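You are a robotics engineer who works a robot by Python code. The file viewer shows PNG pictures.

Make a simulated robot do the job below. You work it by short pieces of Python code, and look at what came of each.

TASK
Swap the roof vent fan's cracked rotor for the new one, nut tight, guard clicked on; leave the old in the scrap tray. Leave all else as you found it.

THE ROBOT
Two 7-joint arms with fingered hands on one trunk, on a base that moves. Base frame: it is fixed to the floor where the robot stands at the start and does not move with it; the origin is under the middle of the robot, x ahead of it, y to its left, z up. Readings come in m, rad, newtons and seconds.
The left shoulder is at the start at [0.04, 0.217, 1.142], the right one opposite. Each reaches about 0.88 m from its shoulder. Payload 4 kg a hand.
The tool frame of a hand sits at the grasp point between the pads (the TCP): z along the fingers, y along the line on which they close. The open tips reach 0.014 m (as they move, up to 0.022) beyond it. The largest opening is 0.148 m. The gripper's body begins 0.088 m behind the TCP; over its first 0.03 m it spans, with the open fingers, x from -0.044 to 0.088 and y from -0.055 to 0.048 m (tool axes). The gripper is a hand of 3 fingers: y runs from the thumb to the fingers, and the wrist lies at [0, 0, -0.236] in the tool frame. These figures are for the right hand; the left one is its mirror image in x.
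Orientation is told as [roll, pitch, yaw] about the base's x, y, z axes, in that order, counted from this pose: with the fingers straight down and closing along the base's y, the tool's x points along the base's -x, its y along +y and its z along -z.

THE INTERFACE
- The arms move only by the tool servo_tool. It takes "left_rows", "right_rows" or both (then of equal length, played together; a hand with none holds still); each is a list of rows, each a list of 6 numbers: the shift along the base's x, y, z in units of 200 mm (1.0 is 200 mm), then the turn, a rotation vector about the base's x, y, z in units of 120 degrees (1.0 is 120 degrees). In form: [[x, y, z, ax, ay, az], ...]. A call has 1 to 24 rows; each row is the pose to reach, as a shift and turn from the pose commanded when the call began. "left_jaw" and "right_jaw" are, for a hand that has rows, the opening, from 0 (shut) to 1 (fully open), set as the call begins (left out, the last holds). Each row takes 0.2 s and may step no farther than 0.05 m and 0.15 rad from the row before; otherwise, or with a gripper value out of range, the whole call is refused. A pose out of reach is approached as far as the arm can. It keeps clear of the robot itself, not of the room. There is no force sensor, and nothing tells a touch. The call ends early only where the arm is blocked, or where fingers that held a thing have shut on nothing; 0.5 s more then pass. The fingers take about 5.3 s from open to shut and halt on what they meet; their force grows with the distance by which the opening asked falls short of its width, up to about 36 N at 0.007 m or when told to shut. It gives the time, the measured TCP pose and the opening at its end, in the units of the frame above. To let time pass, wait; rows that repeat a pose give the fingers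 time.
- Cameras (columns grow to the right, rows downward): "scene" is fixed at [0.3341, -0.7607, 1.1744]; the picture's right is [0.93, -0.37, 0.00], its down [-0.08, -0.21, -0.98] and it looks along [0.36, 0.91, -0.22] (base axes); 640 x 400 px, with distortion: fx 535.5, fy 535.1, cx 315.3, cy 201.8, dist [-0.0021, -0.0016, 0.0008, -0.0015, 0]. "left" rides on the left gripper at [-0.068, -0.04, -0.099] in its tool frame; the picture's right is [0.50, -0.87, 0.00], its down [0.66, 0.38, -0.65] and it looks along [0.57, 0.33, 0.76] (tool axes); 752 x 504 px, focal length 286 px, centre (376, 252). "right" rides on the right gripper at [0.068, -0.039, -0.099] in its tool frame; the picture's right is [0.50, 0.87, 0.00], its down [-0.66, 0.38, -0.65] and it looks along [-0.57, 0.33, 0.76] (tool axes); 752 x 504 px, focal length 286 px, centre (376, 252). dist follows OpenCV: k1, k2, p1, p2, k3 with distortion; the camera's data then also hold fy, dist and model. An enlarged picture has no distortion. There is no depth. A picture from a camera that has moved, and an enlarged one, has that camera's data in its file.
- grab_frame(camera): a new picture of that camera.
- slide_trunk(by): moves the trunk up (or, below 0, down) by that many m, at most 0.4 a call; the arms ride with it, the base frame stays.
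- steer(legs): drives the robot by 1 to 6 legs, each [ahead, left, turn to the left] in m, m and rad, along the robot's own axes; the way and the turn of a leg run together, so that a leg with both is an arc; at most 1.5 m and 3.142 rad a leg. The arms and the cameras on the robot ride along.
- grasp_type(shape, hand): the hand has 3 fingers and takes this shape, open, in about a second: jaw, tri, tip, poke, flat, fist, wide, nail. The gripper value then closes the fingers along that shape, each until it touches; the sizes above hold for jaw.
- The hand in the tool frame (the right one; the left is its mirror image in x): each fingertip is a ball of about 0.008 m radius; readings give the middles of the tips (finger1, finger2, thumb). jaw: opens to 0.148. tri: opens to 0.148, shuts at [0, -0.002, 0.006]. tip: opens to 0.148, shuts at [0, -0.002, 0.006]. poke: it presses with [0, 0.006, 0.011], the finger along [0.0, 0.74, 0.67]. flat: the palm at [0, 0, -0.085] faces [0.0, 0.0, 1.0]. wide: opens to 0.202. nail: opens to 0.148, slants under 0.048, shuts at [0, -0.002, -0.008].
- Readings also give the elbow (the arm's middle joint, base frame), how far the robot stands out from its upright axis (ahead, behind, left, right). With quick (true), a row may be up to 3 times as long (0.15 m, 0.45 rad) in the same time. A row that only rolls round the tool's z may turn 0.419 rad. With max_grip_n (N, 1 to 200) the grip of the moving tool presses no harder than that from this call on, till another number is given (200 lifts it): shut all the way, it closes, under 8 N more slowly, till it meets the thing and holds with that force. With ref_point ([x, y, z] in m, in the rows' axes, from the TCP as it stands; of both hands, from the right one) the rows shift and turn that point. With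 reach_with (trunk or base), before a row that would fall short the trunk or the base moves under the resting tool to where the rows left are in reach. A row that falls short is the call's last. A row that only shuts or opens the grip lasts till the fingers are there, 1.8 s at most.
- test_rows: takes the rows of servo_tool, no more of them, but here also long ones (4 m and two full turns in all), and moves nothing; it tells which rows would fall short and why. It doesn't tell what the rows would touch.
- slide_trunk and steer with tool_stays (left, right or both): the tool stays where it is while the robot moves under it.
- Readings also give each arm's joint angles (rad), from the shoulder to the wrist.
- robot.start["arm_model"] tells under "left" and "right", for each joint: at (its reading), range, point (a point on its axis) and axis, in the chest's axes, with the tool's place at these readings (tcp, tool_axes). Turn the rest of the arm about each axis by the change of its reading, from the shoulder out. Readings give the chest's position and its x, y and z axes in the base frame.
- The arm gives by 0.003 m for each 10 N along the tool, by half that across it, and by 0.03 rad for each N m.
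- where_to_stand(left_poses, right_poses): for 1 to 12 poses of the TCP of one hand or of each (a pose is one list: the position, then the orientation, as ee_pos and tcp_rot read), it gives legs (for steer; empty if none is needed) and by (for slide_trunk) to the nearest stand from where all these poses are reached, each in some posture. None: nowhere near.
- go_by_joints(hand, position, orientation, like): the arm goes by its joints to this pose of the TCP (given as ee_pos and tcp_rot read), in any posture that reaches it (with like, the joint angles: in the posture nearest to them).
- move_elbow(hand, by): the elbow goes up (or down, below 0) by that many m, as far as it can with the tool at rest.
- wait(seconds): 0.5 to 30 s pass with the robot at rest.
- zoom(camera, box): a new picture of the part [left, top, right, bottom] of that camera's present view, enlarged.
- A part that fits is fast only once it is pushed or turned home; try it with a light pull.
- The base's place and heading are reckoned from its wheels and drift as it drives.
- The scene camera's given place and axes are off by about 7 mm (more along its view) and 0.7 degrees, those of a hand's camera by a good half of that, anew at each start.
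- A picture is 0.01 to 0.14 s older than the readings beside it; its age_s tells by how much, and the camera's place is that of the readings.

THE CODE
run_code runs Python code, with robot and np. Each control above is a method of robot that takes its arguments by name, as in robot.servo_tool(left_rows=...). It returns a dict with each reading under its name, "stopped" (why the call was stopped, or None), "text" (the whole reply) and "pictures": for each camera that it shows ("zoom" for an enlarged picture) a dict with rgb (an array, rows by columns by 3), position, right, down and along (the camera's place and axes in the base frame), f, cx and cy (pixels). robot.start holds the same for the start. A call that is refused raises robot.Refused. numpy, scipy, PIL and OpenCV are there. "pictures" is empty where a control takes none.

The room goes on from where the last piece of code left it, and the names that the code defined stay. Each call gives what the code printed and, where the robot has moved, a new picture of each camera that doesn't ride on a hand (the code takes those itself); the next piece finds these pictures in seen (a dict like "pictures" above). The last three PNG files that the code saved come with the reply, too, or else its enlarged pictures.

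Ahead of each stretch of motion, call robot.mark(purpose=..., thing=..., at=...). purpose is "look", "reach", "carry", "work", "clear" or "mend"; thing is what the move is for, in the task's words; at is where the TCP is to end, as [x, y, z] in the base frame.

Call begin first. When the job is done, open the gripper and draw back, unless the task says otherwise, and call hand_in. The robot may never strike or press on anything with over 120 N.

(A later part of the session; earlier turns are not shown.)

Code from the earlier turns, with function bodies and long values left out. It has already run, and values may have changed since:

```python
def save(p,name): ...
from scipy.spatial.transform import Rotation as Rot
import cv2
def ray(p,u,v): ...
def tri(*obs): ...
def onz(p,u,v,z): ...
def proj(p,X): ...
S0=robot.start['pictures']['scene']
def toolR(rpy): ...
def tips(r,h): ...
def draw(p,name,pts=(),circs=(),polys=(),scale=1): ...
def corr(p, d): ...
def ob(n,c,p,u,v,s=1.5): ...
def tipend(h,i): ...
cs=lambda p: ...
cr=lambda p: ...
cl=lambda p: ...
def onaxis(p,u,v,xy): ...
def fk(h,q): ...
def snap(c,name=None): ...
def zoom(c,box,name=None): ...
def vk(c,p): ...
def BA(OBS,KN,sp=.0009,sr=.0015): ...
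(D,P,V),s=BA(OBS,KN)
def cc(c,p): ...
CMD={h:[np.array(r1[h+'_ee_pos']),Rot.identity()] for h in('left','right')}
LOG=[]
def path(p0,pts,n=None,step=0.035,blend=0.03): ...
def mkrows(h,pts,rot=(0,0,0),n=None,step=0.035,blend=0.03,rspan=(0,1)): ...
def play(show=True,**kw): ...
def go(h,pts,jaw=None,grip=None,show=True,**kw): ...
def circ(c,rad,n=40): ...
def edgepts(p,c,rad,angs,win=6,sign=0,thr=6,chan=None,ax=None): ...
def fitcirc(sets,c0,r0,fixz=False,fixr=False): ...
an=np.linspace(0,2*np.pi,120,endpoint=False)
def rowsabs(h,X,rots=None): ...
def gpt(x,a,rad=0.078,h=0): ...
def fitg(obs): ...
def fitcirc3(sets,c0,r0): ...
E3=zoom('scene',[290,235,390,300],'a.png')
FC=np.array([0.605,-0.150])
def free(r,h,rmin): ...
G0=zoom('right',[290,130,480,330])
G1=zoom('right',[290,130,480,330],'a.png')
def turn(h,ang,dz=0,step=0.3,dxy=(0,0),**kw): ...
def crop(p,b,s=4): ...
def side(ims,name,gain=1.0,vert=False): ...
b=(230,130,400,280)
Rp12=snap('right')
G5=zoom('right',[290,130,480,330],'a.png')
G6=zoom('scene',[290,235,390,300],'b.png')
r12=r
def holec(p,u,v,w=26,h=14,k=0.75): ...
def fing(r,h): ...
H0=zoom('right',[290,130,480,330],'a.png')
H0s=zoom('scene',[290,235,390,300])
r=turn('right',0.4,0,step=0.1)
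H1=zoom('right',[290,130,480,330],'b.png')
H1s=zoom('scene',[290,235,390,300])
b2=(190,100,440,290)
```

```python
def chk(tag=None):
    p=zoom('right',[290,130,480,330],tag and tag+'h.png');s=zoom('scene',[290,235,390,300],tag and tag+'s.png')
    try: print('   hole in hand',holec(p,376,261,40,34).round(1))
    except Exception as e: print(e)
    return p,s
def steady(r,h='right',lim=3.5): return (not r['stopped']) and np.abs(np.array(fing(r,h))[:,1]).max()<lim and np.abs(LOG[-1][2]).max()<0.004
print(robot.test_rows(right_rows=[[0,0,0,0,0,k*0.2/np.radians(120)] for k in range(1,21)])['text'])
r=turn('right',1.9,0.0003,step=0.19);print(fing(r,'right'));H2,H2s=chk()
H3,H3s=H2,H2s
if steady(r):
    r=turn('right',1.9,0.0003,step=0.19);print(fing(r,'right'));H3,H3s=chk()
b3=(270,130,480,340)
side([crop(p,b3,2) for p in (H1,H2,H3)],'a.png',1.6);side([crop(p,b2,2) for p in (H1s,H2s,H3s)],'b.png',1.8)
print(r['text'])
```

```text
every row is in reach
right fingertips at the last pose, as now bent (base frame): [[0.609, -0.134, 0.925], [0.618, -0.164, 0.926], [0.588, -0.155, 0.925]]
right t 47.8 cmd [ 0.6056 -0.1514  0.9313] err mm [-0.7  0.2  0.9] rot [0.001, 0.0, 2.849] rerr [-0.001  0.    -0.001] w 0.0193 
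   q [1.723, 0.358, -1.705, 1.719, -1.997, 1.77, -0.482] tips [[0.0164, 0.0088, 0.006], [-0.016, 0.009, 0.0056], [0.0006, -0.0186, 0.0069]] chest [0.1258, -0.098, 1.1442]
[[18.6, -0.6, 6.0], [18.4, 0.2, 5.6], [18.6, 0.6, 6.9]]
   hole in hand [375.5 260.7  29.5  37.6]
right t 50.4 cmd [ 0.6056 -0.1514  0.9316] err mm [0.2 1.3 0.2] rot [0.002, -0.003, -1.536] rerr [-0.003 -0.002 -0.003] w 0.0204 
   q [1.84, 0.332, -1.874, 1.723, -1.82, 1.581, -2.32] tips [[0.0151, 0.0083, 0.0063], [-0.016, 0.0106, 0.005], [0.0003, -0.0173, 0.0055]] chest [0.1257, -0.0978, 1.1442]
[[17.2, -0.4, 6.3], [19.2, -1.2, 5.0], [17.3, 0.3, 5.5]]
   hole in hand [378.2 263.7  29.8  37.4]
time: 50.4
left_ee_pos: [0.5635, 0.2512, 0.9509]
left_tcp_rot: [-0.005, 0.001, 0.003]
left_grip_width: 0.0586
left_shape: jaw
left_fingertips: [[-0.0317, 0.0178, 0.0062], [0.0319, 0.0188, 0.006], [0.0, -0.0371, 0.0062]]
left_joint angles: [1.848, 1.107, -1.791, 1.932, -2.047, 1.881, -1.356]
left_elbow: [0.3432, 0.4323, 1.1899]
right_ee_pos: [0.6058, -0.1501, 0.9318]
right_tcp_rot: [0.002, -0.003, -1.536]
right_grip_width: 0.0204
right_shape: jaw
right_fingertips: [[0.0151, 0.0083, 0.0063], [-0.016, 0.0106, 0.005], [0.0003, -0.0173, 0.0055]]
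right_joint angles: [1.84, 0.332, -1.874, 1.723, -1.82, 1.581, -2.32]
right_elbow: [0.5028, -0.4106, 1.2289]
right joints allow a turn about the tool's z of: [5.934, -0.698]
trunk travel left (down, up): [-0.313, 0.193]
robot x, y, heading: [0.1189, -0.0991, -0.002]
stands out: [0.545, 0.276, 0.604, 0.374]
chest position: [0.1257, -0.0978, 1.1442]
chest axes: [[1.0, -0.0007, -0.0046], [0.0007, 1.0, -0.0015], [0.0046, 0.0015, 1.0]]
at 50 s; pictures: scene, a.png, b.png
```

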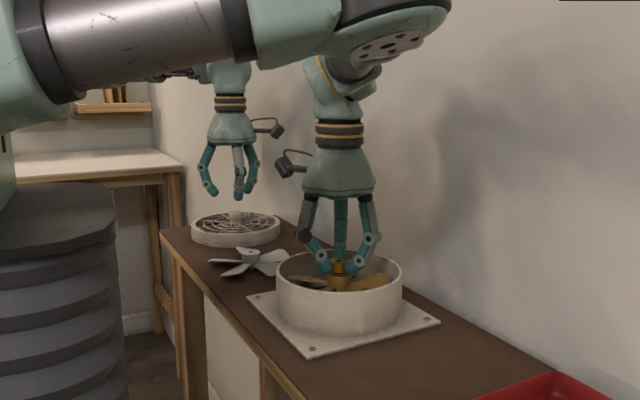

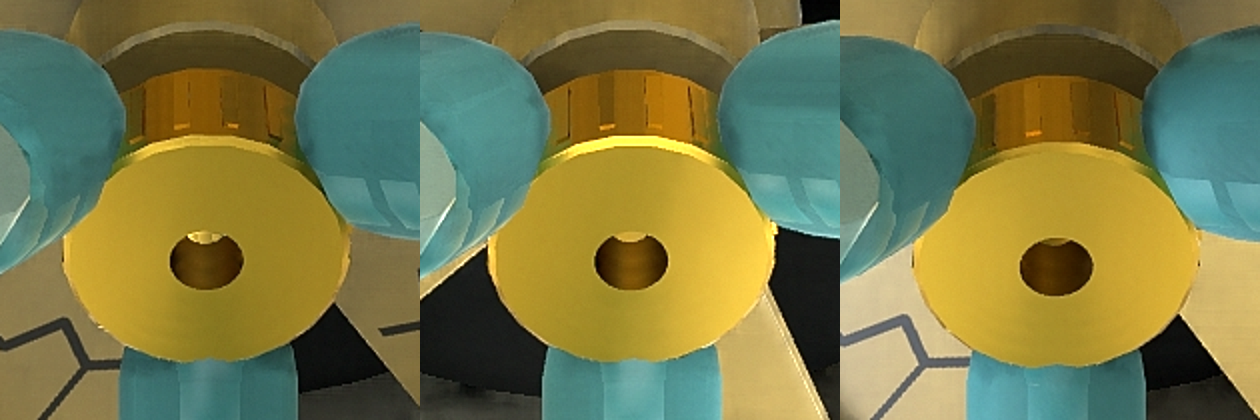

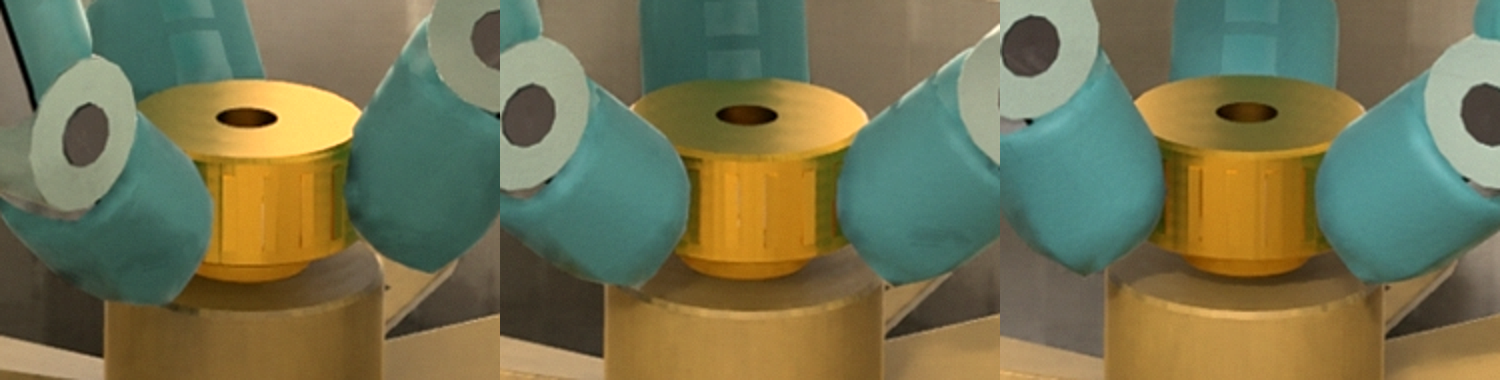

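```python
def nutrise(s,v0=155):
    a=np.asarray(s['rgb']).astype(float);g=a[v0-35:v0+14,306:321,:2].mean((1,2));k=g.argmin()
    k=int(np.argmin(np.convolve(g,np.r_[-np.ones(4)/8,np.zeros(2),np.ones(7)/7,np.zeros(2),-np.ones(4)/8],'valid')))+9
    seg=g[k-8:k+9];bg=np.linspace(seg[:2].mean(),seg[-2:].mean(),17);w=np.clip((1-seg/bg)/0.35,0,1)
    v=v0-35+k-8+(w*np.arange(17)).sum()/w.sum()+.5
    return v
V0=nutrise(E3)
def rise(s,v0=155): return round((V0-nutrise(s,v0))*0.2215,2)
print(V0,[rise(p) for p in (G6,H0s,H1s,H2s,H3s)],onaxis(cs(E3),313,160,FC)[0]-onaxis(cs(E3),313,170,FC)[0])
r=turn('right',0.35,0.0015,step=0.12);print(fing(r,'right'));H4,H4s=chk();print(rise(H4s))
side([crop(p,b2,2) for p in (H3s,H4s)],'b.png',1.8)
```

```text
159.93680609935248 [np.float64(0.14), np.float64(0.13), np.float64(0.2), np.float64(0.47), np.float64(0.79)] 0.0022596690479692594
right t 51.7 cmd [ 0.6056 -0.1514  0.9331] err mm [ 0.5  0.8 -0.9] rot [-0.002, -0.001, -1.183] rerr [-0.002  0.001  0.   ] w 0.0199 
   q [1.855, 0.328, -1.897, 1.717, -1.791, 1.559, -2.676] tips [[0.0159, 0.0088, 0.0062], [-0.0149, 0.0101, 0.0039], [0.0003, -0.0173, 0.0055]] chest [0.1255, -0.0977, 1.1442]
[[18.2, -0.3, 6.2], [18.0, -1.3, 3.9], [17.3, 0.3, 5.5]]
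   hole in hand [377.9 260.4  29.8  37.4]
0.84
at 52 s; pictures: scene, b.png
```

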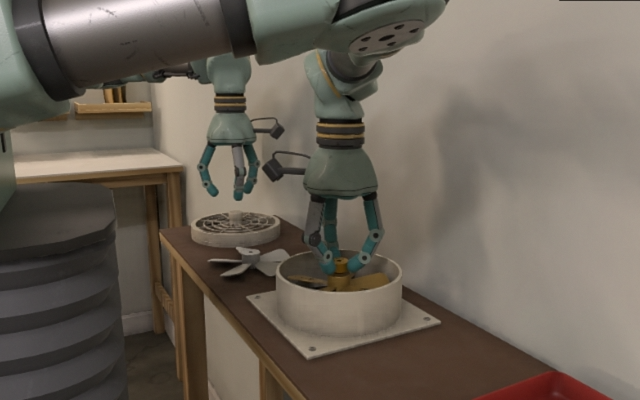

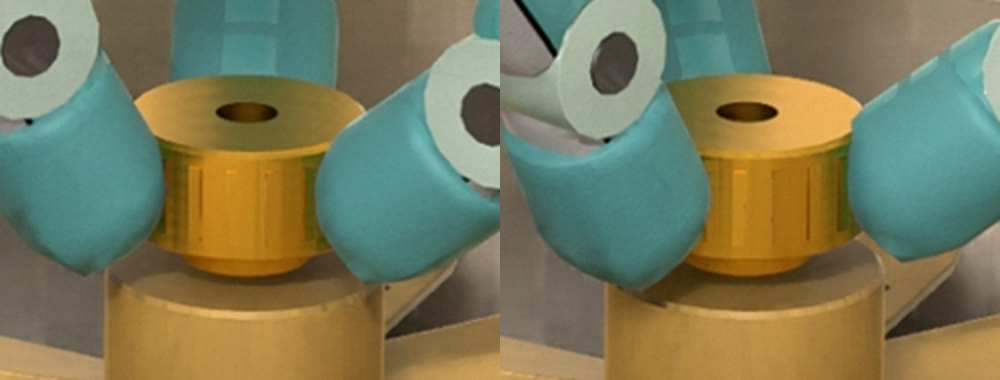

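```python
NXY=np.array([0.6056,-0.1516])
def stroke(z,ang=5.4,pull=0.0015,grip=15):
    r=play(right_rows=rowsabs('right',[[*NXY,z]]*4),right_jaw=0.043/0.148,show=False)
    if not free(r,'right',0.026): print('not open',fing(r,'right'));return r,False
    r=turn('right',-ang,0,step=0.36)
    if r['stopped'] or not free(r,'right',0.026): return r,False
    r=play(right_rows=[[0]*6],right_jaw=0.0,max_grip_n=grip,show=False);print('   grip',r['right_grip_width'],fing(r,'right'));chk()
    if not steady(r): return r,False
    n=22;t=np.arange(1,n+1)/n;dz=t*ang/(2*np.pi)*0.001+pull*np.clip((t-0.8)/0.2,0,1)
    r=play(right_rows=[[0,0,float(d/.2),0,0,float(ang*k/np.radians(120))] for k,d in zip(t,dz)]);print(fing(r,'right'))
    return r,steady(r)
r,ok=stroke(0.9318);H5,H5s=chk();print(ok,rise(H5s,152))
side([crop(p,b2,2) for p in (H4s,H5s)],'b.png',1.8);save(H5,'a.png')
```

```text
right t 56.9 cmd [ 0.6056 -0.1516  0.9318] err mm [ 0.1  1.5 -1. ] rot [0.0, 0.004, -0.3] rerr [0.001 0.004 0.   ] w 0.0435 
   q [1.47, 0.346, -1.335, 1.716, -2.433, 2.227, 2.428] tips [[0.0266, 0.0149, 0.0061], [-0.0254, 0.016, 0.0052], [-0.0002, -0.0288, 0.0051]] chest [0.126, -0.0973, 1.1411]
   grip 0.0234 [[17.9, -0.6, 4.6], [17.7, -0.1, 5.7], [17.6, 0.1, 5.8]]
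   hole in hand [375.1 265.4  29.9  37.7]
right t 63.8 cmd [ 0.6056 -0.1516  0.9342] err mm [-0.4  0.9 -3.4] rot [0.002, -0.001, -1.184] rerr [-0.    -0.002 -0.001] w 0.0228 
   q [1.861, 0.326, -1.897, 1.721, -1.791, 1.557, -2.667] tips [[0.015, 0.0075, 0.0063], [-0.0153, 0.0089, 0.0057], [0.0001, -0.0176, 0.0058]] chest [0.1268, -0.0969, 1.1432]
[[16.7, -1.0, 6.3], [17.7, -0.1, 5.7], [17.6, 0.1, 5.8]]
   hole in hand [373.9 263.8  29.8  37.5]
True 1.71
at 64 s; pictures: scene, b.png, a.png
```

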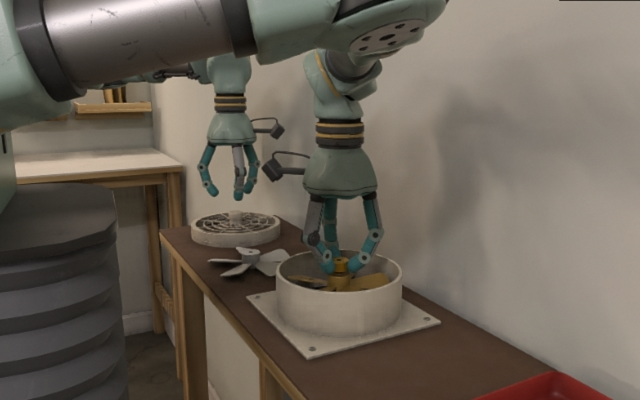

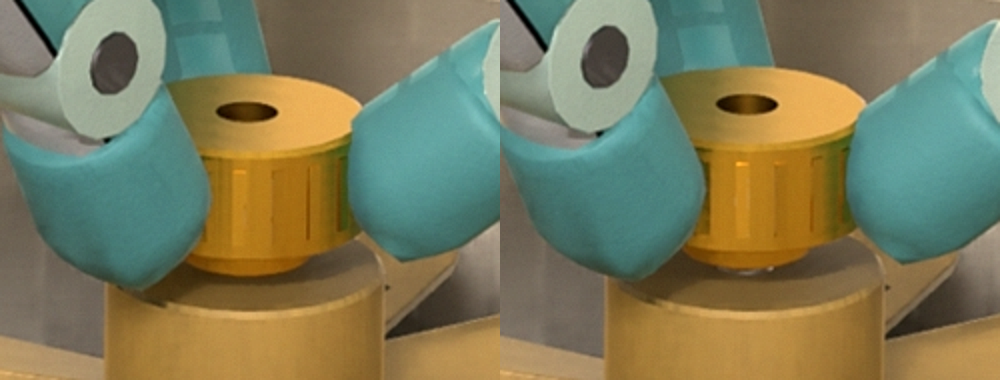

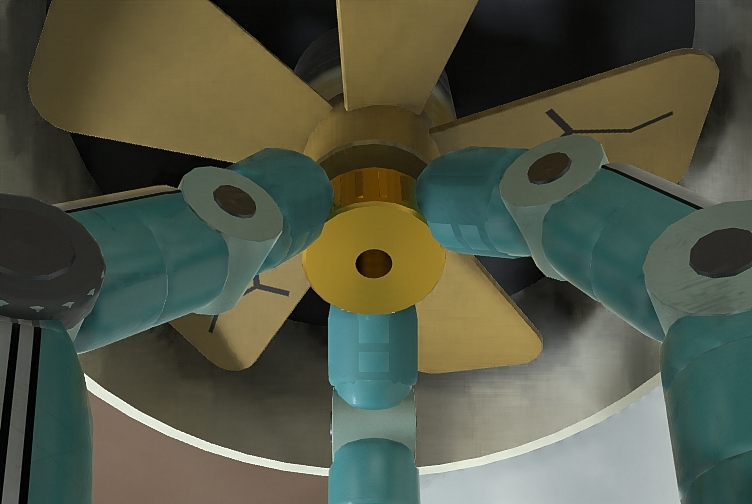

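```python
r,ok=stroke(0.9332,pull=0.001);H6,H6s=chk();print(ok,rise(H6s,148))
side([crop(p,b2,2) for p in (H5s,H6s)],'b.png',1.8);save(H6,'a.png')
```

```text
right t 68.8 cmd [ 0.6056 -0.1516  0.9332] err mm [-0.9  0.8  0.7] rot [0.001, 0.001, -0.3] rerr [ 0.001  0.001 -0.   ] w 0.0423 
   q [1.461, 0.344, -1.333, 1.719, -2.443, 2.229, 2.429] tips [[0.0255, 0.0154, 0.0065], [-0.0252, 0.0142, 0.0056], [0.0001, -0.0291, 0.0059]] chest [0.126, -0.0971, 1.1458]
   grip 0.0197 [[18.1, 0.1, 5.4], [18.5, 0.2, 4.5], [17.5, -0.0, 5.4]]
   hole in hand [375.5 261.4  29.9  37.4]
right t 75.9 cmd [ 0.6056 -0.1516  0.9351] err mm [-1.3  0.9 -0.6] rot [-0.002, 0.001, -1.184] rerr [ 0.     0.002 -0.001] w 0.0194 
   q [1.868, 0.325, -1.913, 1.719, -1.773, 1.543, -2.672] tips [[0.0156, 0.0091, 0.0054], [-0.0161, 0.0091, 0.0045], [0.001, -0.0172, 0.0064]] chest [0.1258, -0.0977, 1.1452]
[[18.1, 0.1, 5.4], [18.5, 0.2, 4.5], [17.2, 1.0, 6.4]]
   hole in hand [380.2 262.6  29.9  37.3]
True 2.55
at 76 s; pictures: scene, b.png, a.png
```

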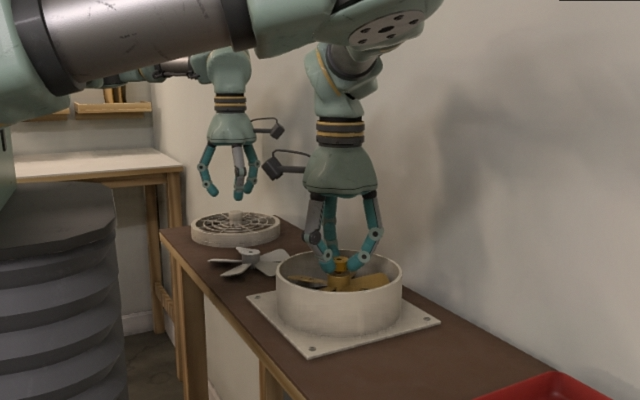

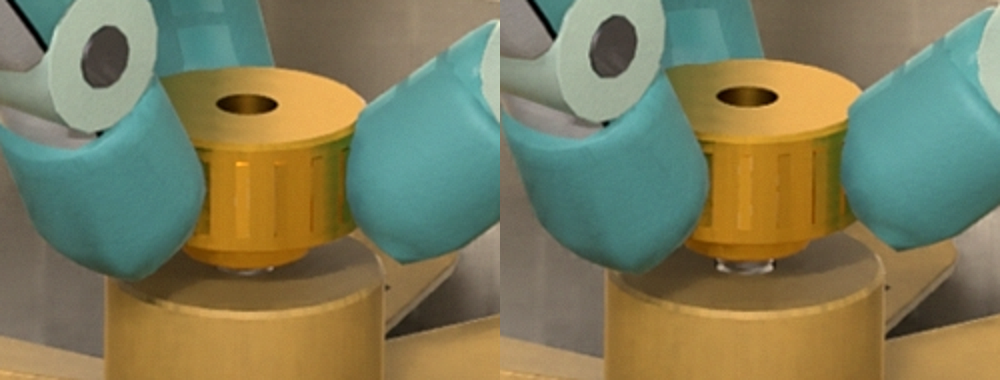

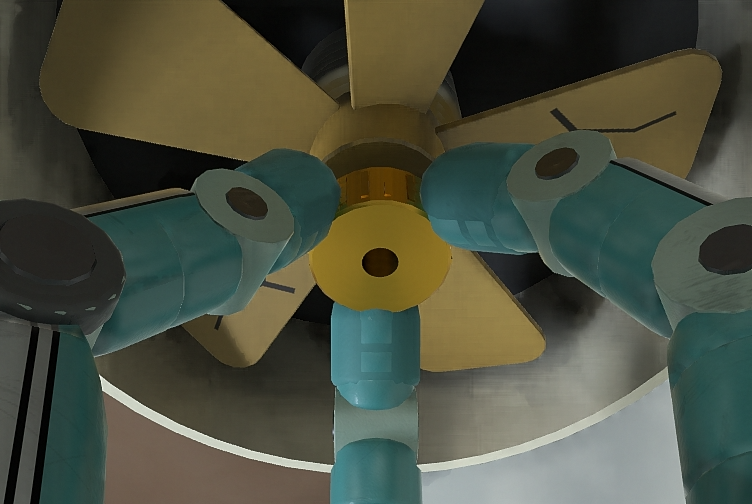

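```python
rs=rise(H6s,148);HS=[H6s]
for i in range(2):
    r,ok=stroke(0.9315+rs/1000,pull=0.0013);H7,H7s=chk();new=rise(H7s,int(160-(rs+1.2)/0.2215));print(ok,new);HS.append(H7s)
    d=new-rs;rs=new
    if not ok or abs(d-0.85)>0.12: break
side([crop(p,b2,2) for p in HS],'b.png',1.8);save(H7,'a.png')
```

```text
right t 80.9 cmd [ 0.6056 -0.1516  0.9341] err mm [-0.1 -0.6  0.1] rot [0.002, 0.002, -0.301] rerr [ 0.003  0.001 -0.001] w 0.0431 
   q [1.48, 0.349, -1.361, 1.719, -2.403, 2.189, 2.457] tips [[0.0249, 0.0133, 0.0058], [-0.0244, 0.0149, 0.0062], [-0.001, -0.03, 0.0062]] chest [0.1251, -0.0976, 1.1473]
   grip 0.0205 [[17.6, 0.1, 5.4], [18.7, -0.2, 5.5], [17.7, 0.4, 6.6]]
   hole in hand [375.2 262.   30.   37.5]
right t 87.4 cmd [ 0.6056 -0.1516  0.9362] err mm [-0.3  1.4 -2.5] rot [0.002, 0.0, -1.177] rerr [ 0.001 -0.002  0.006] w 0.0209 
   q [1.871, 0.325, -1.915, 1.717, -1.768, 1.538, -2.676] tips [[0.0158, 0.008, 0.005], [-0.0159, 0.0092, 0.0056], [0.0, -0.0177, 0.0045]] chest [0.1255, -0.0974, 1.1441]
[[17.7, -1.0, 5.0], [18.4, -0.0, 5.6], [17.7, -0.0, 4.5]]
   hole in hand [375.3 261.9  30.   37.4]
True 3.39
right t 92.4 cmd [ 0.6056 -0.1516  0.9349] err mm [-0.6 -0.4  0.5] rot [0.0, 0.003, -0.3] rerr [0.001 0.003 0.   ] w 0.0425 
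   q [1.489, 0.351, -1.367, 1.717, -2.389, 2.183, 2.457] tips [[0.0254, 0.0142, 0.0066], [-0.0267, 0.0151, 0.0056], [-0.0005, -0.0298, 0.0055]] chest [0.1251, -0.0975, 1.147]
   grip 0.0216 [[18.0, -0.0, 6.2], [17.3, 0.8, 6.4], [16.8, -0.1, 5.0]]
   hole in hand [378.4 259.3  29.9  37.3]
right t 99.6 cmd [ 0.6056 -0.1516  0.937 ] err mm [-0.3  0.   0.2] rot [-0.001, 0.0, -1.186] rerr [-0.     0.001 -0.003] w 0.0219 
   q [1.876, 0.323, -1.915, 1.721, -1.77, 1.543, -2.667] tips [[0.0163, 0.009, 0.0059], [-0.0153, 0.008, 0.006], [0.001, -0.0175, 0.0054]] chest [0.126, -0.0988, 1.1455]
[[18.6, -0.4, 5.9], [17.3, 0.7, 6.0], [17.5, 1.0, 5.4]]
   hole in hand [376.9 256.5  30.5  37.4]
True 6.02
at 100 s; pictures: scene, b.png, a.png
```

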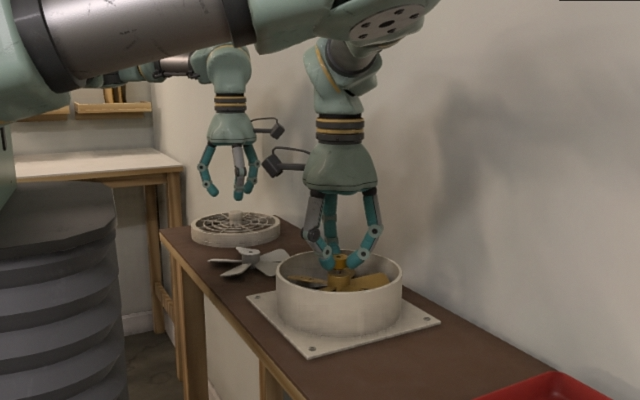

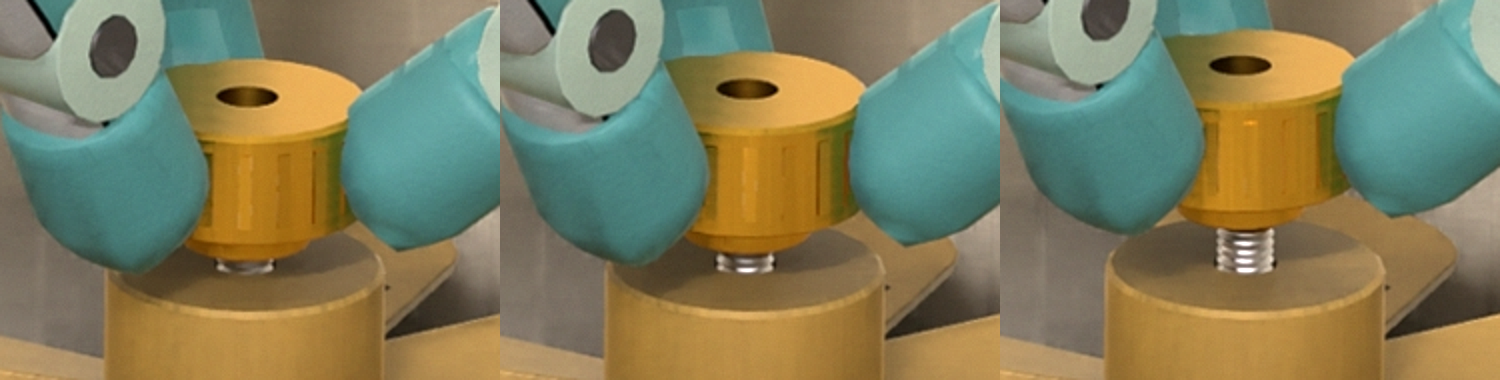

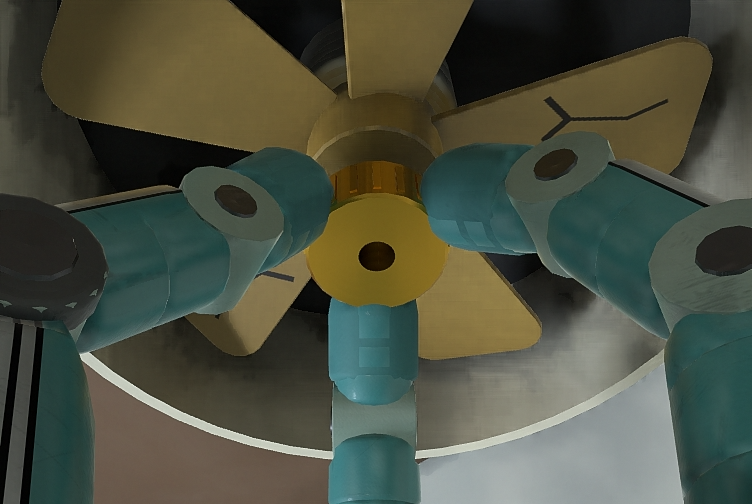

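```python
robot.mark(purpose='carry',thing='nut',at=[0.61,-0.32,0.877])
X=[[*NXY,z] for z in (0.940,0.944,0.949,0.956)]+list(path([*NXY,0.956],[[*NXY,0.98],[0.61,-0.32,0.975],[0.61,-0.32,0.885]],n=15,blend=0.04)[0])
r=play(right_rows=rowsabs('right',X));print(fing(r,'right'))
J0,J0s=chk();Rp13=snap('right','a.png');r13=r
uv=proj(cs(S0),[0.61,-0.32,0.875]);print(uv)
NB=[uv[0]-50,330,uv[0]+50,395]
J1=zoom('scene',NB,'b.png');save(J0s,'c.png')
```

```text
right t 101.6 cmd [ 0.61  -0.32   0.885] err mm [ -3.8 138.8  94. ] rot [-0.003, 0.0, -1.186] rerr [-0.001  0.003 -0.003] w 0.0002 
   q [1.962, 0.398, -1.908, 1.737, -1.719, 1.607, -2.766] tips [[0.008, 0.005, 0.0064], [-0.0067, 0.0045, 0.0068], [-0.0002, -0.01, 0.0065]] chest [0.1253, -0.0986, 1.1461]
STOPPED stopped in row 8 (right hand): the held thing left the tool; the commanded pose is now the measured one time: 101.6
left_ee_pos: [0.5634, 0.2506, 0.9513]
left_tcp_rot: [-0.005, 0.001, 0.003]
left_grip_width: 0.0586
left_shape: jaw
left_fingertips: [[-0.0317, 0.0178, 0.0062], [0.0319, 0.0188, 0.006], [0.0, -0.0371, 0.0062]]
left_joint angles: [1.841, 1.108, -1.791, 1.932, -2.049, 1.874, -1.354]
left_elbow: [0.3438, 0.4326, 1.1935]
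right_ee_pos: [0.6062, -0.1812, 0.979]
right_tcp_rot: [-0.003, 0.0, -1.186]
right_grip_width: 0.0002
right_shape: jaw
right_fingertips: [[0.008, 0.005, 0.0064], [-0.0067, 0.0045, 0.0068], [-0.0002, -0.01, 0.0065]]
right_joint angles: [1.962, 0.398, -1.908, 1.737, -1.719, 1.607, -2.766]
right_elbow: [0.4873, -0.4344, 1.2712]
right joints allow a turn about the tool's z of: [6.283, -0.175]
trunk travel left (down, up): [-0.318, 0.188]
robot x, y, heading: [0.1189, -0.0991, -0.002]
stands out: [0.547, 0.276, 0.603, 0.4]
chest position: [0.1253, -0.0986, 1.1461]
chest axes: [[1.0, -0.0007, -0.0043], [0.0007, 1.0, -0.0007], [0.0043, 0.0007, 1.0]]
stopped in row 8 (right hand): the held thing left the tool; the commanded pose is now the measured one
[[9.4, 0.3, 6.4], [8.1, -0.5, 6.8], [10.0, -0.2, 6.5]]
   hole in hand [385.  266.9  79.2 114.2]
[409.6667 359.8   ]
at 102 s; pictures: scene, a.png, b.png, c.png
```

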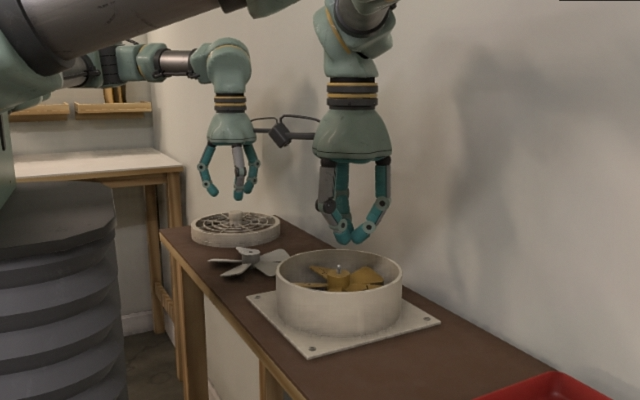

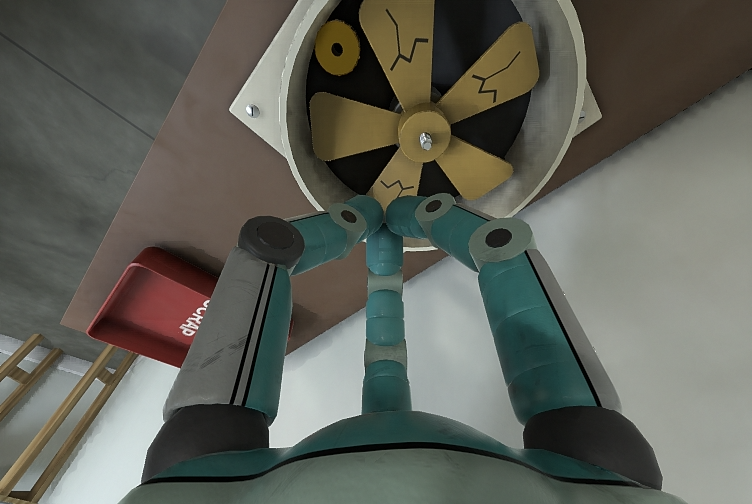

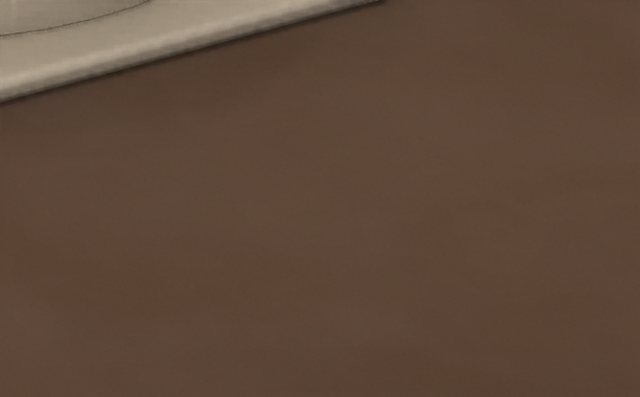

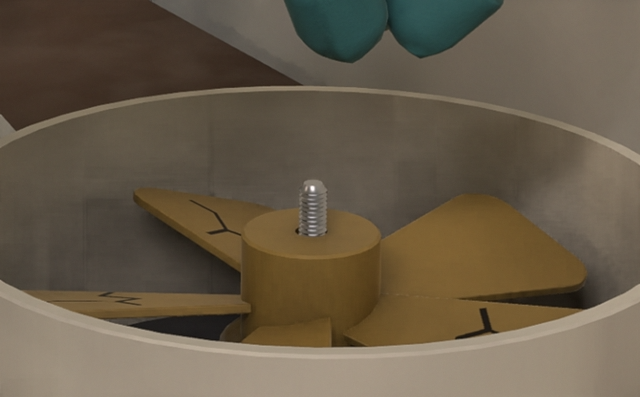

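```python
CMD['right']=[np.array(r['right_ee_pos']),Rot.from_euler('xyz',r['right_tcp_rot'])]
print(Rp13['position'],Rp13['position']-toolR(r['right_tcp_rot'])@[0.068,-0.039,-0.099])
K1=zoom('right',[285,0,405,100],'a.png');K2=zoom('right',[275,0,590,240],'b.png');K3=zoom('scene',[290,135,420,255],'c.png')
```

```text
[ 0.5437 -0.1332  1.0787] [ 0.6051 -0.1817  0.9796]
at 102 s; pictures: a.png, b.png, c.png
```

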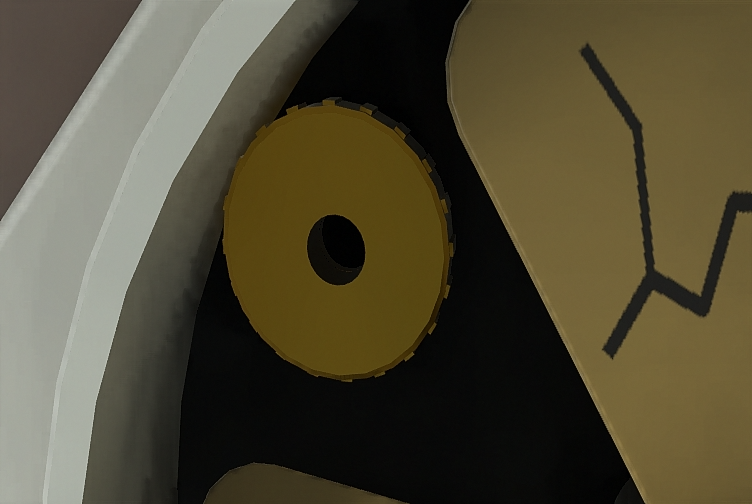

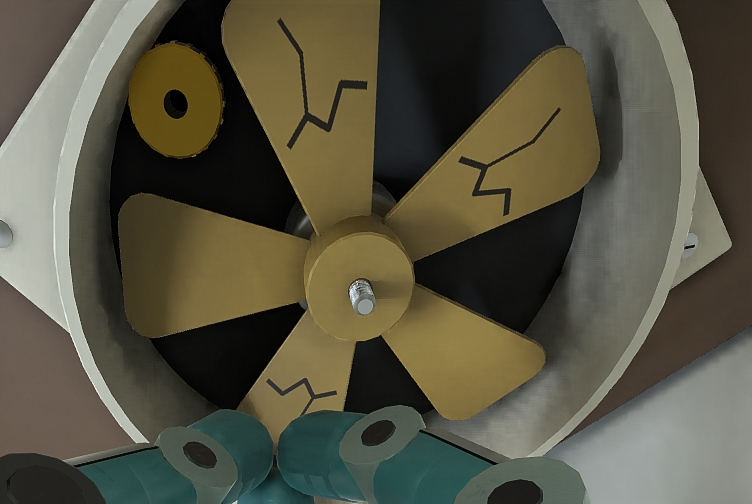

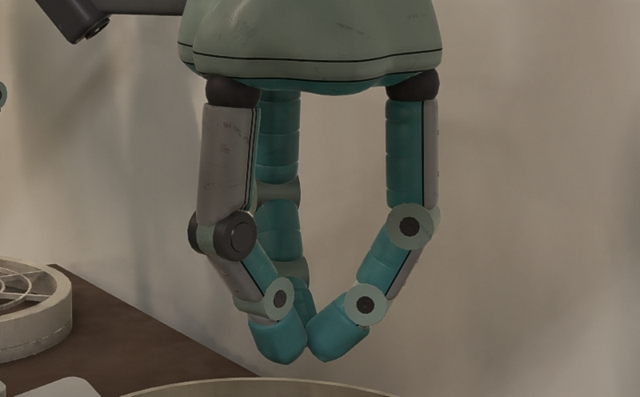

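```python
CMD['right'][0]=np.array([0.6056,-0.1815,0.9793])
q1,q2=corr(K1,D['right']),corr(K2,D['right'])
for z in (0.874,0.879,0.884):
    pts=np.array([onz(q1,u,v,z) for u,v in [(224,220),(330,104),(448,250),(347,380),(255,137),(420,160),(425,335),(260,335)]])
    c=onz(q1,336,250,z);print(z,c,np.linalg.norm(pts[:,:2]-c[:2],axis=1))
print('shaft top',tri((q2,365,306),(cs(J0s),313.5,183)),onaxis(cs(J0s),313.5,183,FC))
q=corr(Rp13,D['right']);c0=np.array([0.605,-0.1515,0.919]);E=edgepts(q,c0,0.0825,an,win=5,sign=-1,thr=4)
print('rim',fitcirc([(q,E)],c0,0.0825,fixr=True))
AX=np.array([0.6056,-0.1512])
print('inner top',[np.linalg.norm(onz(q2,u,v,0.919)[:2]-AX) for u,v in [(70,250),(682,200)]])
for z in(0.858,0.862,0.866): print('floor edge',z,[np.linalg.norm(onz(q2,u,v,z)[:2]-AX).round(4) for u,v in [(110,210),(186,0),(538,0),(580,240),(545,325),(160,360),(215,407)]])
print('hub',onz(q2,361,286,0.911))
for u,v in [(302,-20),(587,105),(510,385),(124,265)]:
    x=onz(q2,u,v,0.897)[:2]-AX;print('blade',np.degrees(np.arctan2(x[1],x[0])),np.linalg.norm(x))
x=onz(q1,336,250,0.879)[:2]-AX;print('nut',np.degrees(np.arctan2(x[1],x[0])),np.linalg.norm(x))
# tool-frame check of hand-eye
def toolcam(h,p):
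    s=1 if h=='right' else -1
    t=dict(p);t['position']=np.array([0.068,-0.0393,-0.099] if h=='right' else [-0.068,-0.0395,-0.099]);t['right']=np.array([0.5,0.866*s,0]);t['down']=np.array([-0.655*s,0.378,-0.654]);t['along']=np.array([-0.5665*s,0.327,0.7565])
    return corr(t,D[h])
tq=toolcam('right',H0)
for z in (0,0.002,0.004): print(onz(tq,375.5,262,z),np.linalg.norm(onz(tq,302.5,255,z)-onz(tq,445,255,z)))
```

```text
0.874 [ 0.543  -0.1687  0.874 ] [0.0132 0.0135 0.0133 0.0133 0.0134 0.0134 0.0132 0.0132]
0.879 [ 0.543  -0.1679  0.879 ] [0.0129 0.0131 0.0129 0.013  0.0131 0.0131 0.0129 0.0129]
0.884 [ 0.5429 -0.1672  0.884 ] [0.0126 0.0128 0.0126 0.0126 0.0128 0.0128 0.0126 0.0126]
shaft top (array([ 0.6051, -0.1515,  0.9237]), [0.0002, 0.0002]) (np.float64(0.9231631595944174), np.float64(-0.0004990517880057826))
rim (array([ 0.606 , -0.1517,  0.917 ,  0.0825]), np.float64(0.16872555482494445), 67)
inner top [np.float64(0.07785717267399964), np.float64(0.07813097075835385)]
floor edge 0.858 [np.float64(0.0793), np.float64(0.0783), np.float64(0.0785), np.float64(0.083), np.float64(0.0864), np.float64(0.0821), np.float64(0.082)]
floor edge 0.862 [np.float64(0.0785), np.float64(0.078), np.float64(0.0776), np.float64(0.081), np.float64(0.084), np.float64(0.0804), np.float64(0.0799)]
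floor edge 0.866 [np.float64(0.0777), np.float64(0.0778), np.float64(0.0767), np.float64(0.0791), np.float64(0.0816), np.float64(0.0788), np.float64(0.0779)]
hub [ 0.605  -0.1507  0.911 ]
blade 158.43471349839206 0.06683218614755987
blade 89.09601915312743 0.06793095237276021
blade 19.06129172598371 0.06704894097805736
blade -129.51605071245862 0.06834490941177332
nut -165.04225473257225 0.0648387864740215
[-0.0003 -0.0005  0.    ] 0.02518778911872054
[-0.0016  0.0003  0.002 ] 0.025679939186478987
[-0.0029  0.0011  0.004 ] 0.026172089254237415
at 102 s; pictures: none, as the robot has not moved
```

```python
robot.mark(purpose='reach',thing='cracked rotor',at=[0.6056,-0.1516,0.912])
def rot_to(h,rpy): return (Rot.from_euler('xyz',rpy)*CMD[h][1].inv()).as_rotvec()
r=go('right',[[0.6056,-0.1512,0.965],[0.6056,-0.1512,0.943]],rot=rot_to('right',[0,0,-1.39]),jaw=0.052,n=10)
if free(r,'right',0.031):
    r=go('right',[[0.6056,-0.1512,0.9135]],n=7)
M0=zoom('right',[290,130,480,330],'a.png');M0s=zoom('scene',[290,235,390,300],'b.png');Rp14=snap('right','c.png');r14=r
def campos(h,p,r): return p['position']-toolR(r[h+'_tcp_rot'])@([0.068,-0.0393,-0.099] if h=='right' else [-0.068,-0.0395,-0.099])
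print(campos('right',Rp14,r))
```

```text
right t 104.8 cmd [ 0.6056 -0.1512  0.943 ] err mm [ 1.3 -0.1  0.4] rot [0.004, -0.002, -1.385] rerr [-0.001 -0.004  0.005] w 0.0509 
   q [1.88, 0.326, -1.902, 1.719, -1.773, 1.555, -2.475] tips [[0.0292, 0.017, 0.0057], [-0.0292, 0.0172, 0.0059], [-0.0004, -0.0351, 0.0056]] chest [0.1248, -0.0977, 1.1461]
right t 106.5 cmd [ 0.6056 -0.1512  0.9135] err mm [-0.3 -0.9  1.9] rot [0.004, -0.002, -1.385] rerr [-0.001 -0.004  0.005] w 0.0509 
   q [1.829, 0.323, -1.923, 1.721, -1.81, 1.513, -2.442] tips [[0.0292, 0.017, 0.0057], [-0.0301, 0.0158, 0.0062], [-0.0004, -0.0351, 0.0056]] chest [0.1247, -0.0977, 1.1461]
[ 0.6054 -0.1514  0.9148]
at 106 s; pictures: scene, a.png, b.png, c.png
```

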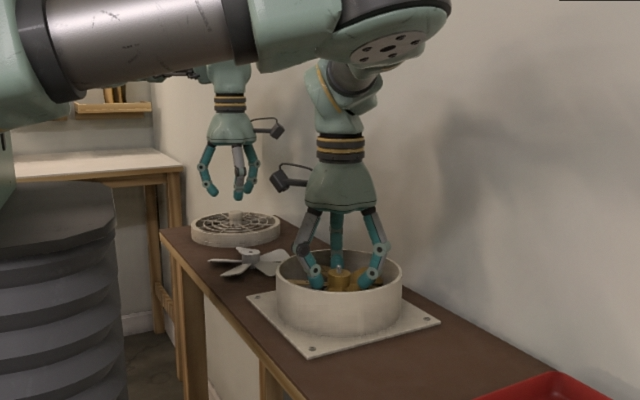

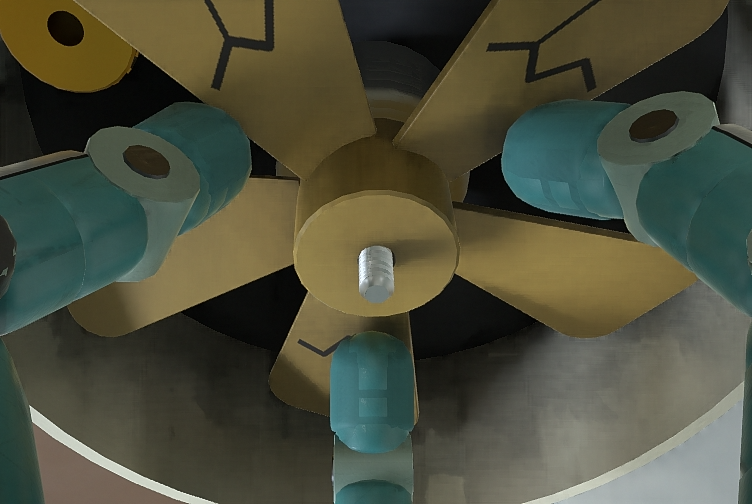

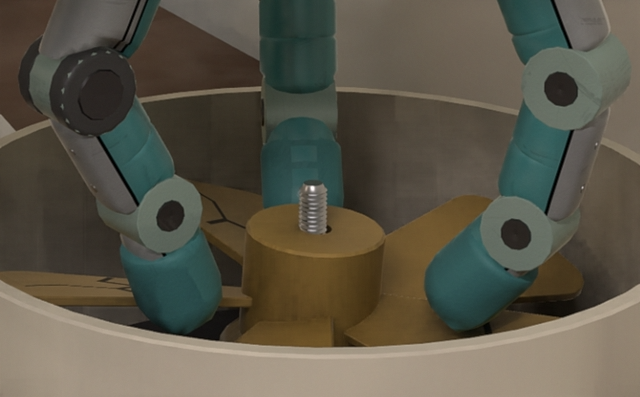

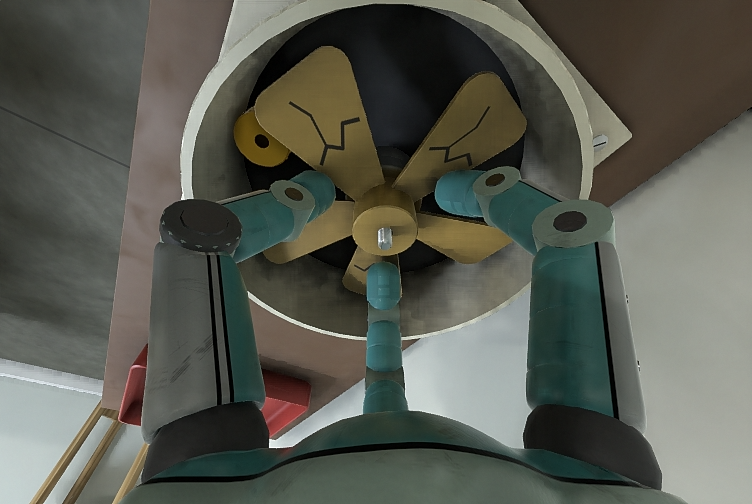

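```python
X=[[0.6056,-0.1512,0.9135-0.002*k] for k in (0,0.2,0.5,0.8,1,1,1)]
r=play(right_rows=rowsabs('right',X,[[0,0,-0.05*k] for k in (0.3,0.6,1,1,1,1,1)]),right_jaw=0.021/0.148,max_grip_n=8);print(fing(r,'right'))
M1=zoom('right',[290,130,480,330]);M1s=zoom('scene',[290,225,390,290])
robot.mark(purpose='carry',thing='cracked rotor',at=[0.648,-0.505,0.893])
if steady(r):
    r=play(right_rows=rowsabs('right',[[0.6056,-0.1512,0.9115+d] for d in (.002,.005,.009,.013,.016,.018)]));print(fing(r,'right'))
M2=zoom('right',[290,130,480,330]);M2s=zoom('scene',[290,225,390,290])
side([M1['rgb'],M2['rgb']],'a.png',1.3);side([M1s['rgb'],M2s['rgb']],'b.png',1.5)
```

```text
right t 107.9 cmd [ 0.6056 -0.1512  0.9115] err mm [ 0.6 -0.4  2.3] rot [0.003, -0.006, -1.438] rerr [-0.006 -0.004  0.002] w 0.0285 
   q [1.826, 0.321, -1.923, 1.719, -1.813, 1.518, -2.391] tips [[0.0174, 0.011, 0.005], [-0.017, 0.0097, 0.0041], [0.0, -0.0208, 0.0043]] chest [0.1244, -0.0979, 1.1461]
[[20.6, 0.8, 5.0], [19.6, 0.1, 4.1], [20.8, -0.0, 4.3]]
right t 109.5 cmd [ 0.6056 -0.1512  0.9295] err mm [ 1.2 -0.9 -1.6] rot [0.003, -0.006, -1.438] rerr [-0.006 -0.004  0.002] w 0.0284 
   q [1.854, 0.323, -1.913, 1.717, -1.792, 1.541, -2.41] tips [[0.0174, 0.011, 0.005], [-0.017, 0.0097, 0.0041], [0.0004, -0.0209, 0.0058]] chest [0.1249, -0.0981, 1.1461]
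[[20.6, 0.8, 5.0], [19.6, 0.1, 4.1], [20.9, 0.4, 5.8]]
at 109 s; pictures: scene, a.png, b.png
```

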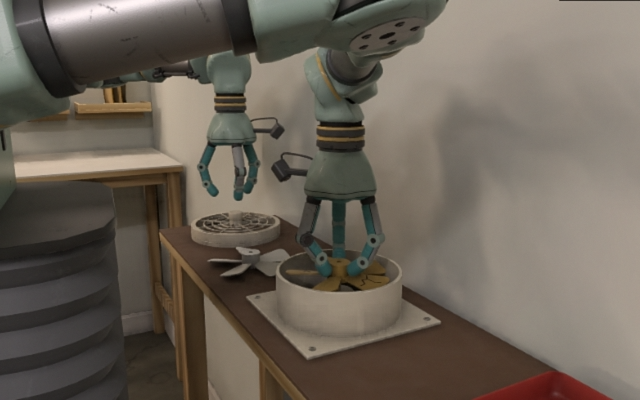

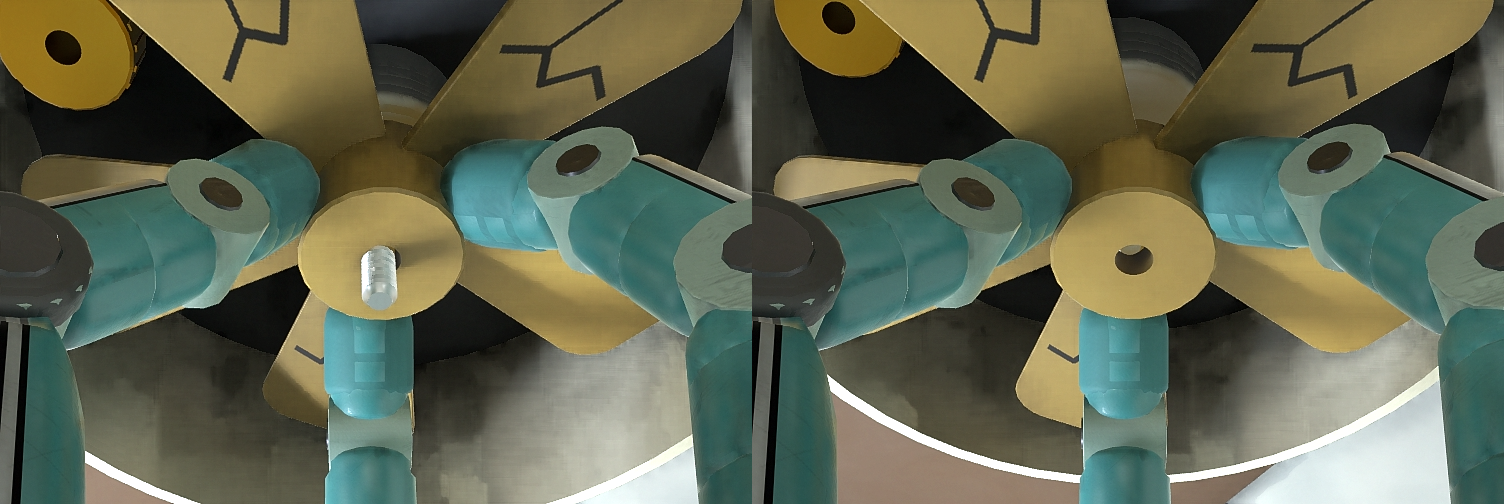

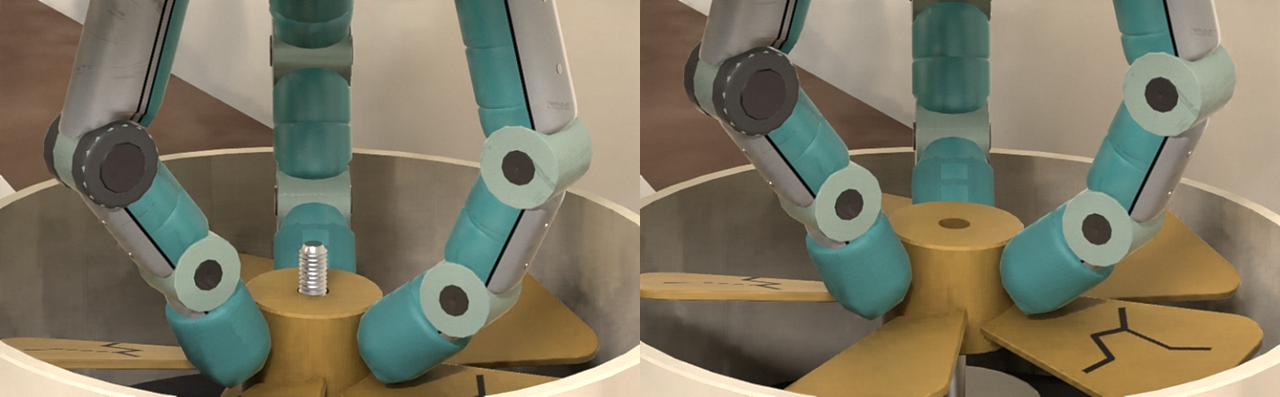

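```python
X=[[0.6054,-0.1511,0.9295+d] for d in (.003,.007,.012,.017,.022,.028,.036)]
Xp,e=path(X[-1],[[0.6054,-0.1511,0.99],[0.649,-0.506,0.975],[0.649,-0.506,0.902]],n=17,blend=0.04)
rows=rowsabs('right',X+list(Xp),[[0,0,0]]*7+[[0,0,-0.8*k] for k in e])
print(robot.test_rows(right_rows=rows)['text'])
r=play(right_rows=rows);print(fing(r,'right'))
Rp15=snap('right','a.png');M3=zoom('right',[290,130,480,330],'b.png');M3s=zoom('scene',[270,235,410,325],'c.png');r15=r
```

```text
every row is in reach
right fingertips at the last pose, as now bent (base frame): [[0.669, -0.499, 0.897], [0.646, -0.525, 0.898], [0.633, -0.493, 0.896]]
right t 115.4 cmd [ 0.649 -0.506  0.902] err mm [ 0.7 -1.1 -0.7] rot [0.004, -0.009, -2.237] rerr [-0.01   0.002  0.003] w 0.0276 
   q [1.874, 0.942, -2.096, 1.466, -1.833, 1.573, -2.489] tips [[0.0192, 0.0119, 0.006], [-0.018, 0.0078, 0.0041], [0.0001, -0.0212, 0.0052]] chest [0.1244, -0.0995, 1.1462]
[[22.6, 0.7, 6.0], [19.5, 2.2, 4.1], [21.2, 0.1, 5.2]]
at 115 s; pictures: scene, a.png, b.png, c.png
```

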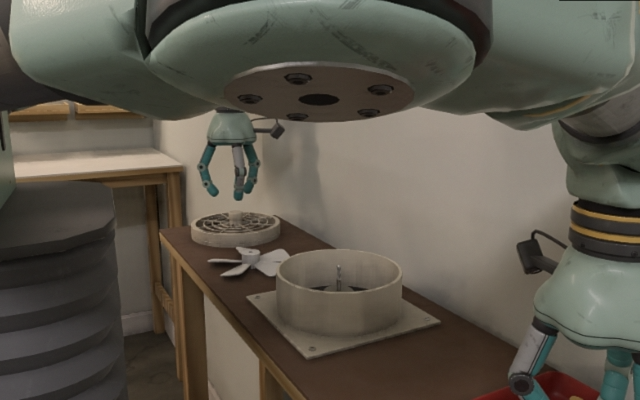

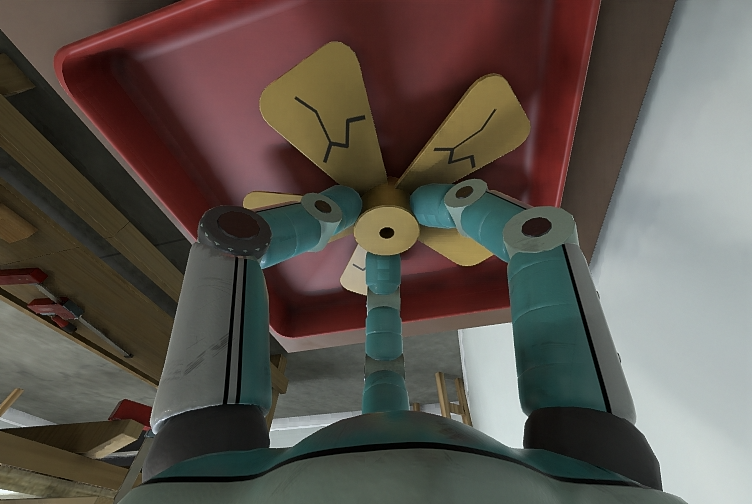

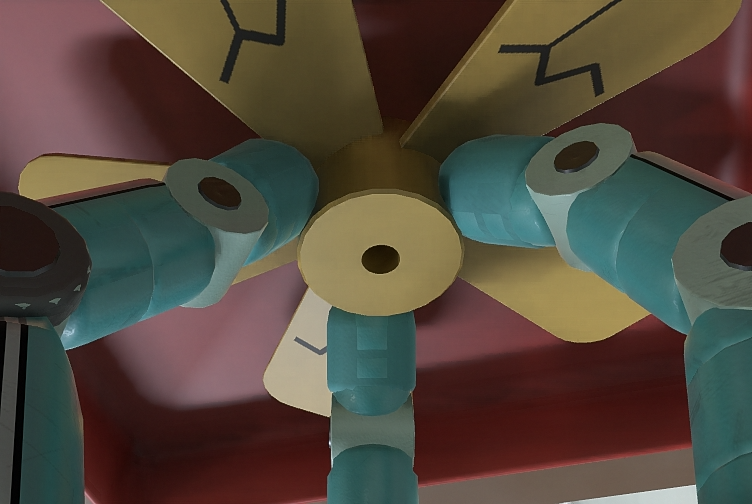

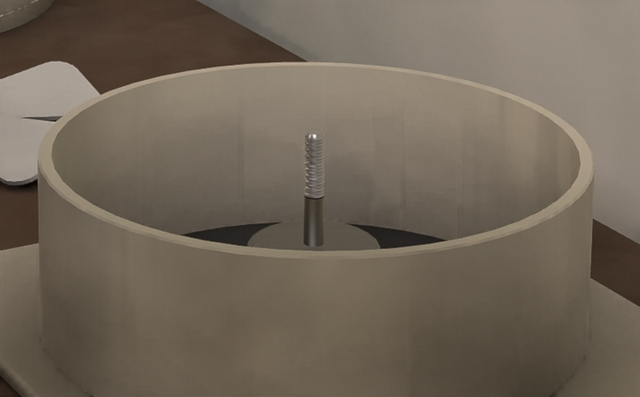

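```python
r=go('right',[[0.649,-0.506,0.8875]],n=5);print(fing(r,'right'))
Rp16=snap('right','a.png');print(campos('right',Rp16,r),campos('right',Rp15,r15))
M4=zoom('right',[290,130,480,330],'b.png')
for n,u,v in [('motor L',246,244),('motor R',381,244),('motor c',313.5,243),('shaft top',314,135),('shaft L',304,160),('shaft R',324,160)]: print(n,np.round(onaxis(cs(M3s),u,v,FC),4))
qn=[(corr(K1,D['right']),336,250),(corr(M1,D['right']),63,47),(corr(M0,D['right']),66,28)]
print(tri(*qn),[onz(*a,0.879) for a in qn])
```

```text
right t 117.6 cmd [ 0.649  -0.506   0.8875] err mm [ 0.5 -1.5  0.3] rot [0.003, 0.0, -2.238] rerr [-0.002 -0.002  0.002] w 0.0292 
   q [1.841, 0.946, -2.087, 1.464, -1.833, 1.539, -2.475] tips [[0.0199, 0.01, 0.005], [-0.018, 0.0078, 0.0041], [0.0001, -0.0212, 0.0052]] chest [0.1241, -0.0992, 1.1462]
[[22.2, -1.3, 5.0], [19.5, 2.2, 4.1], [21.2, 0.1, 5.2]]
[ 0.651  -0.5059  0.8866] [ 0.6511 -0.5052  0.9011]
motor L [0.8875 0.02  ]
motor R [ 0.8882 -0.0205]
motor c [ 0.8879 -0.0003]
shaft top [ 0.9222 -0.0001]
shaft L [0.9143 0.0028]
shaft R [ 0.9144 -0.0032]
(array([ 0.5429, -0.1683,  0.8771]), [0.0001, 0.001, 0.0011]) [array([ 0.543 , -0.1679,  0.879 ]), array([ 0.5438, -0.1664,  0.879 ]), array([ 0.5423, -0.1683,  0.879 ])]
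at 118 s; pictures: scene, a.png, b.png
```

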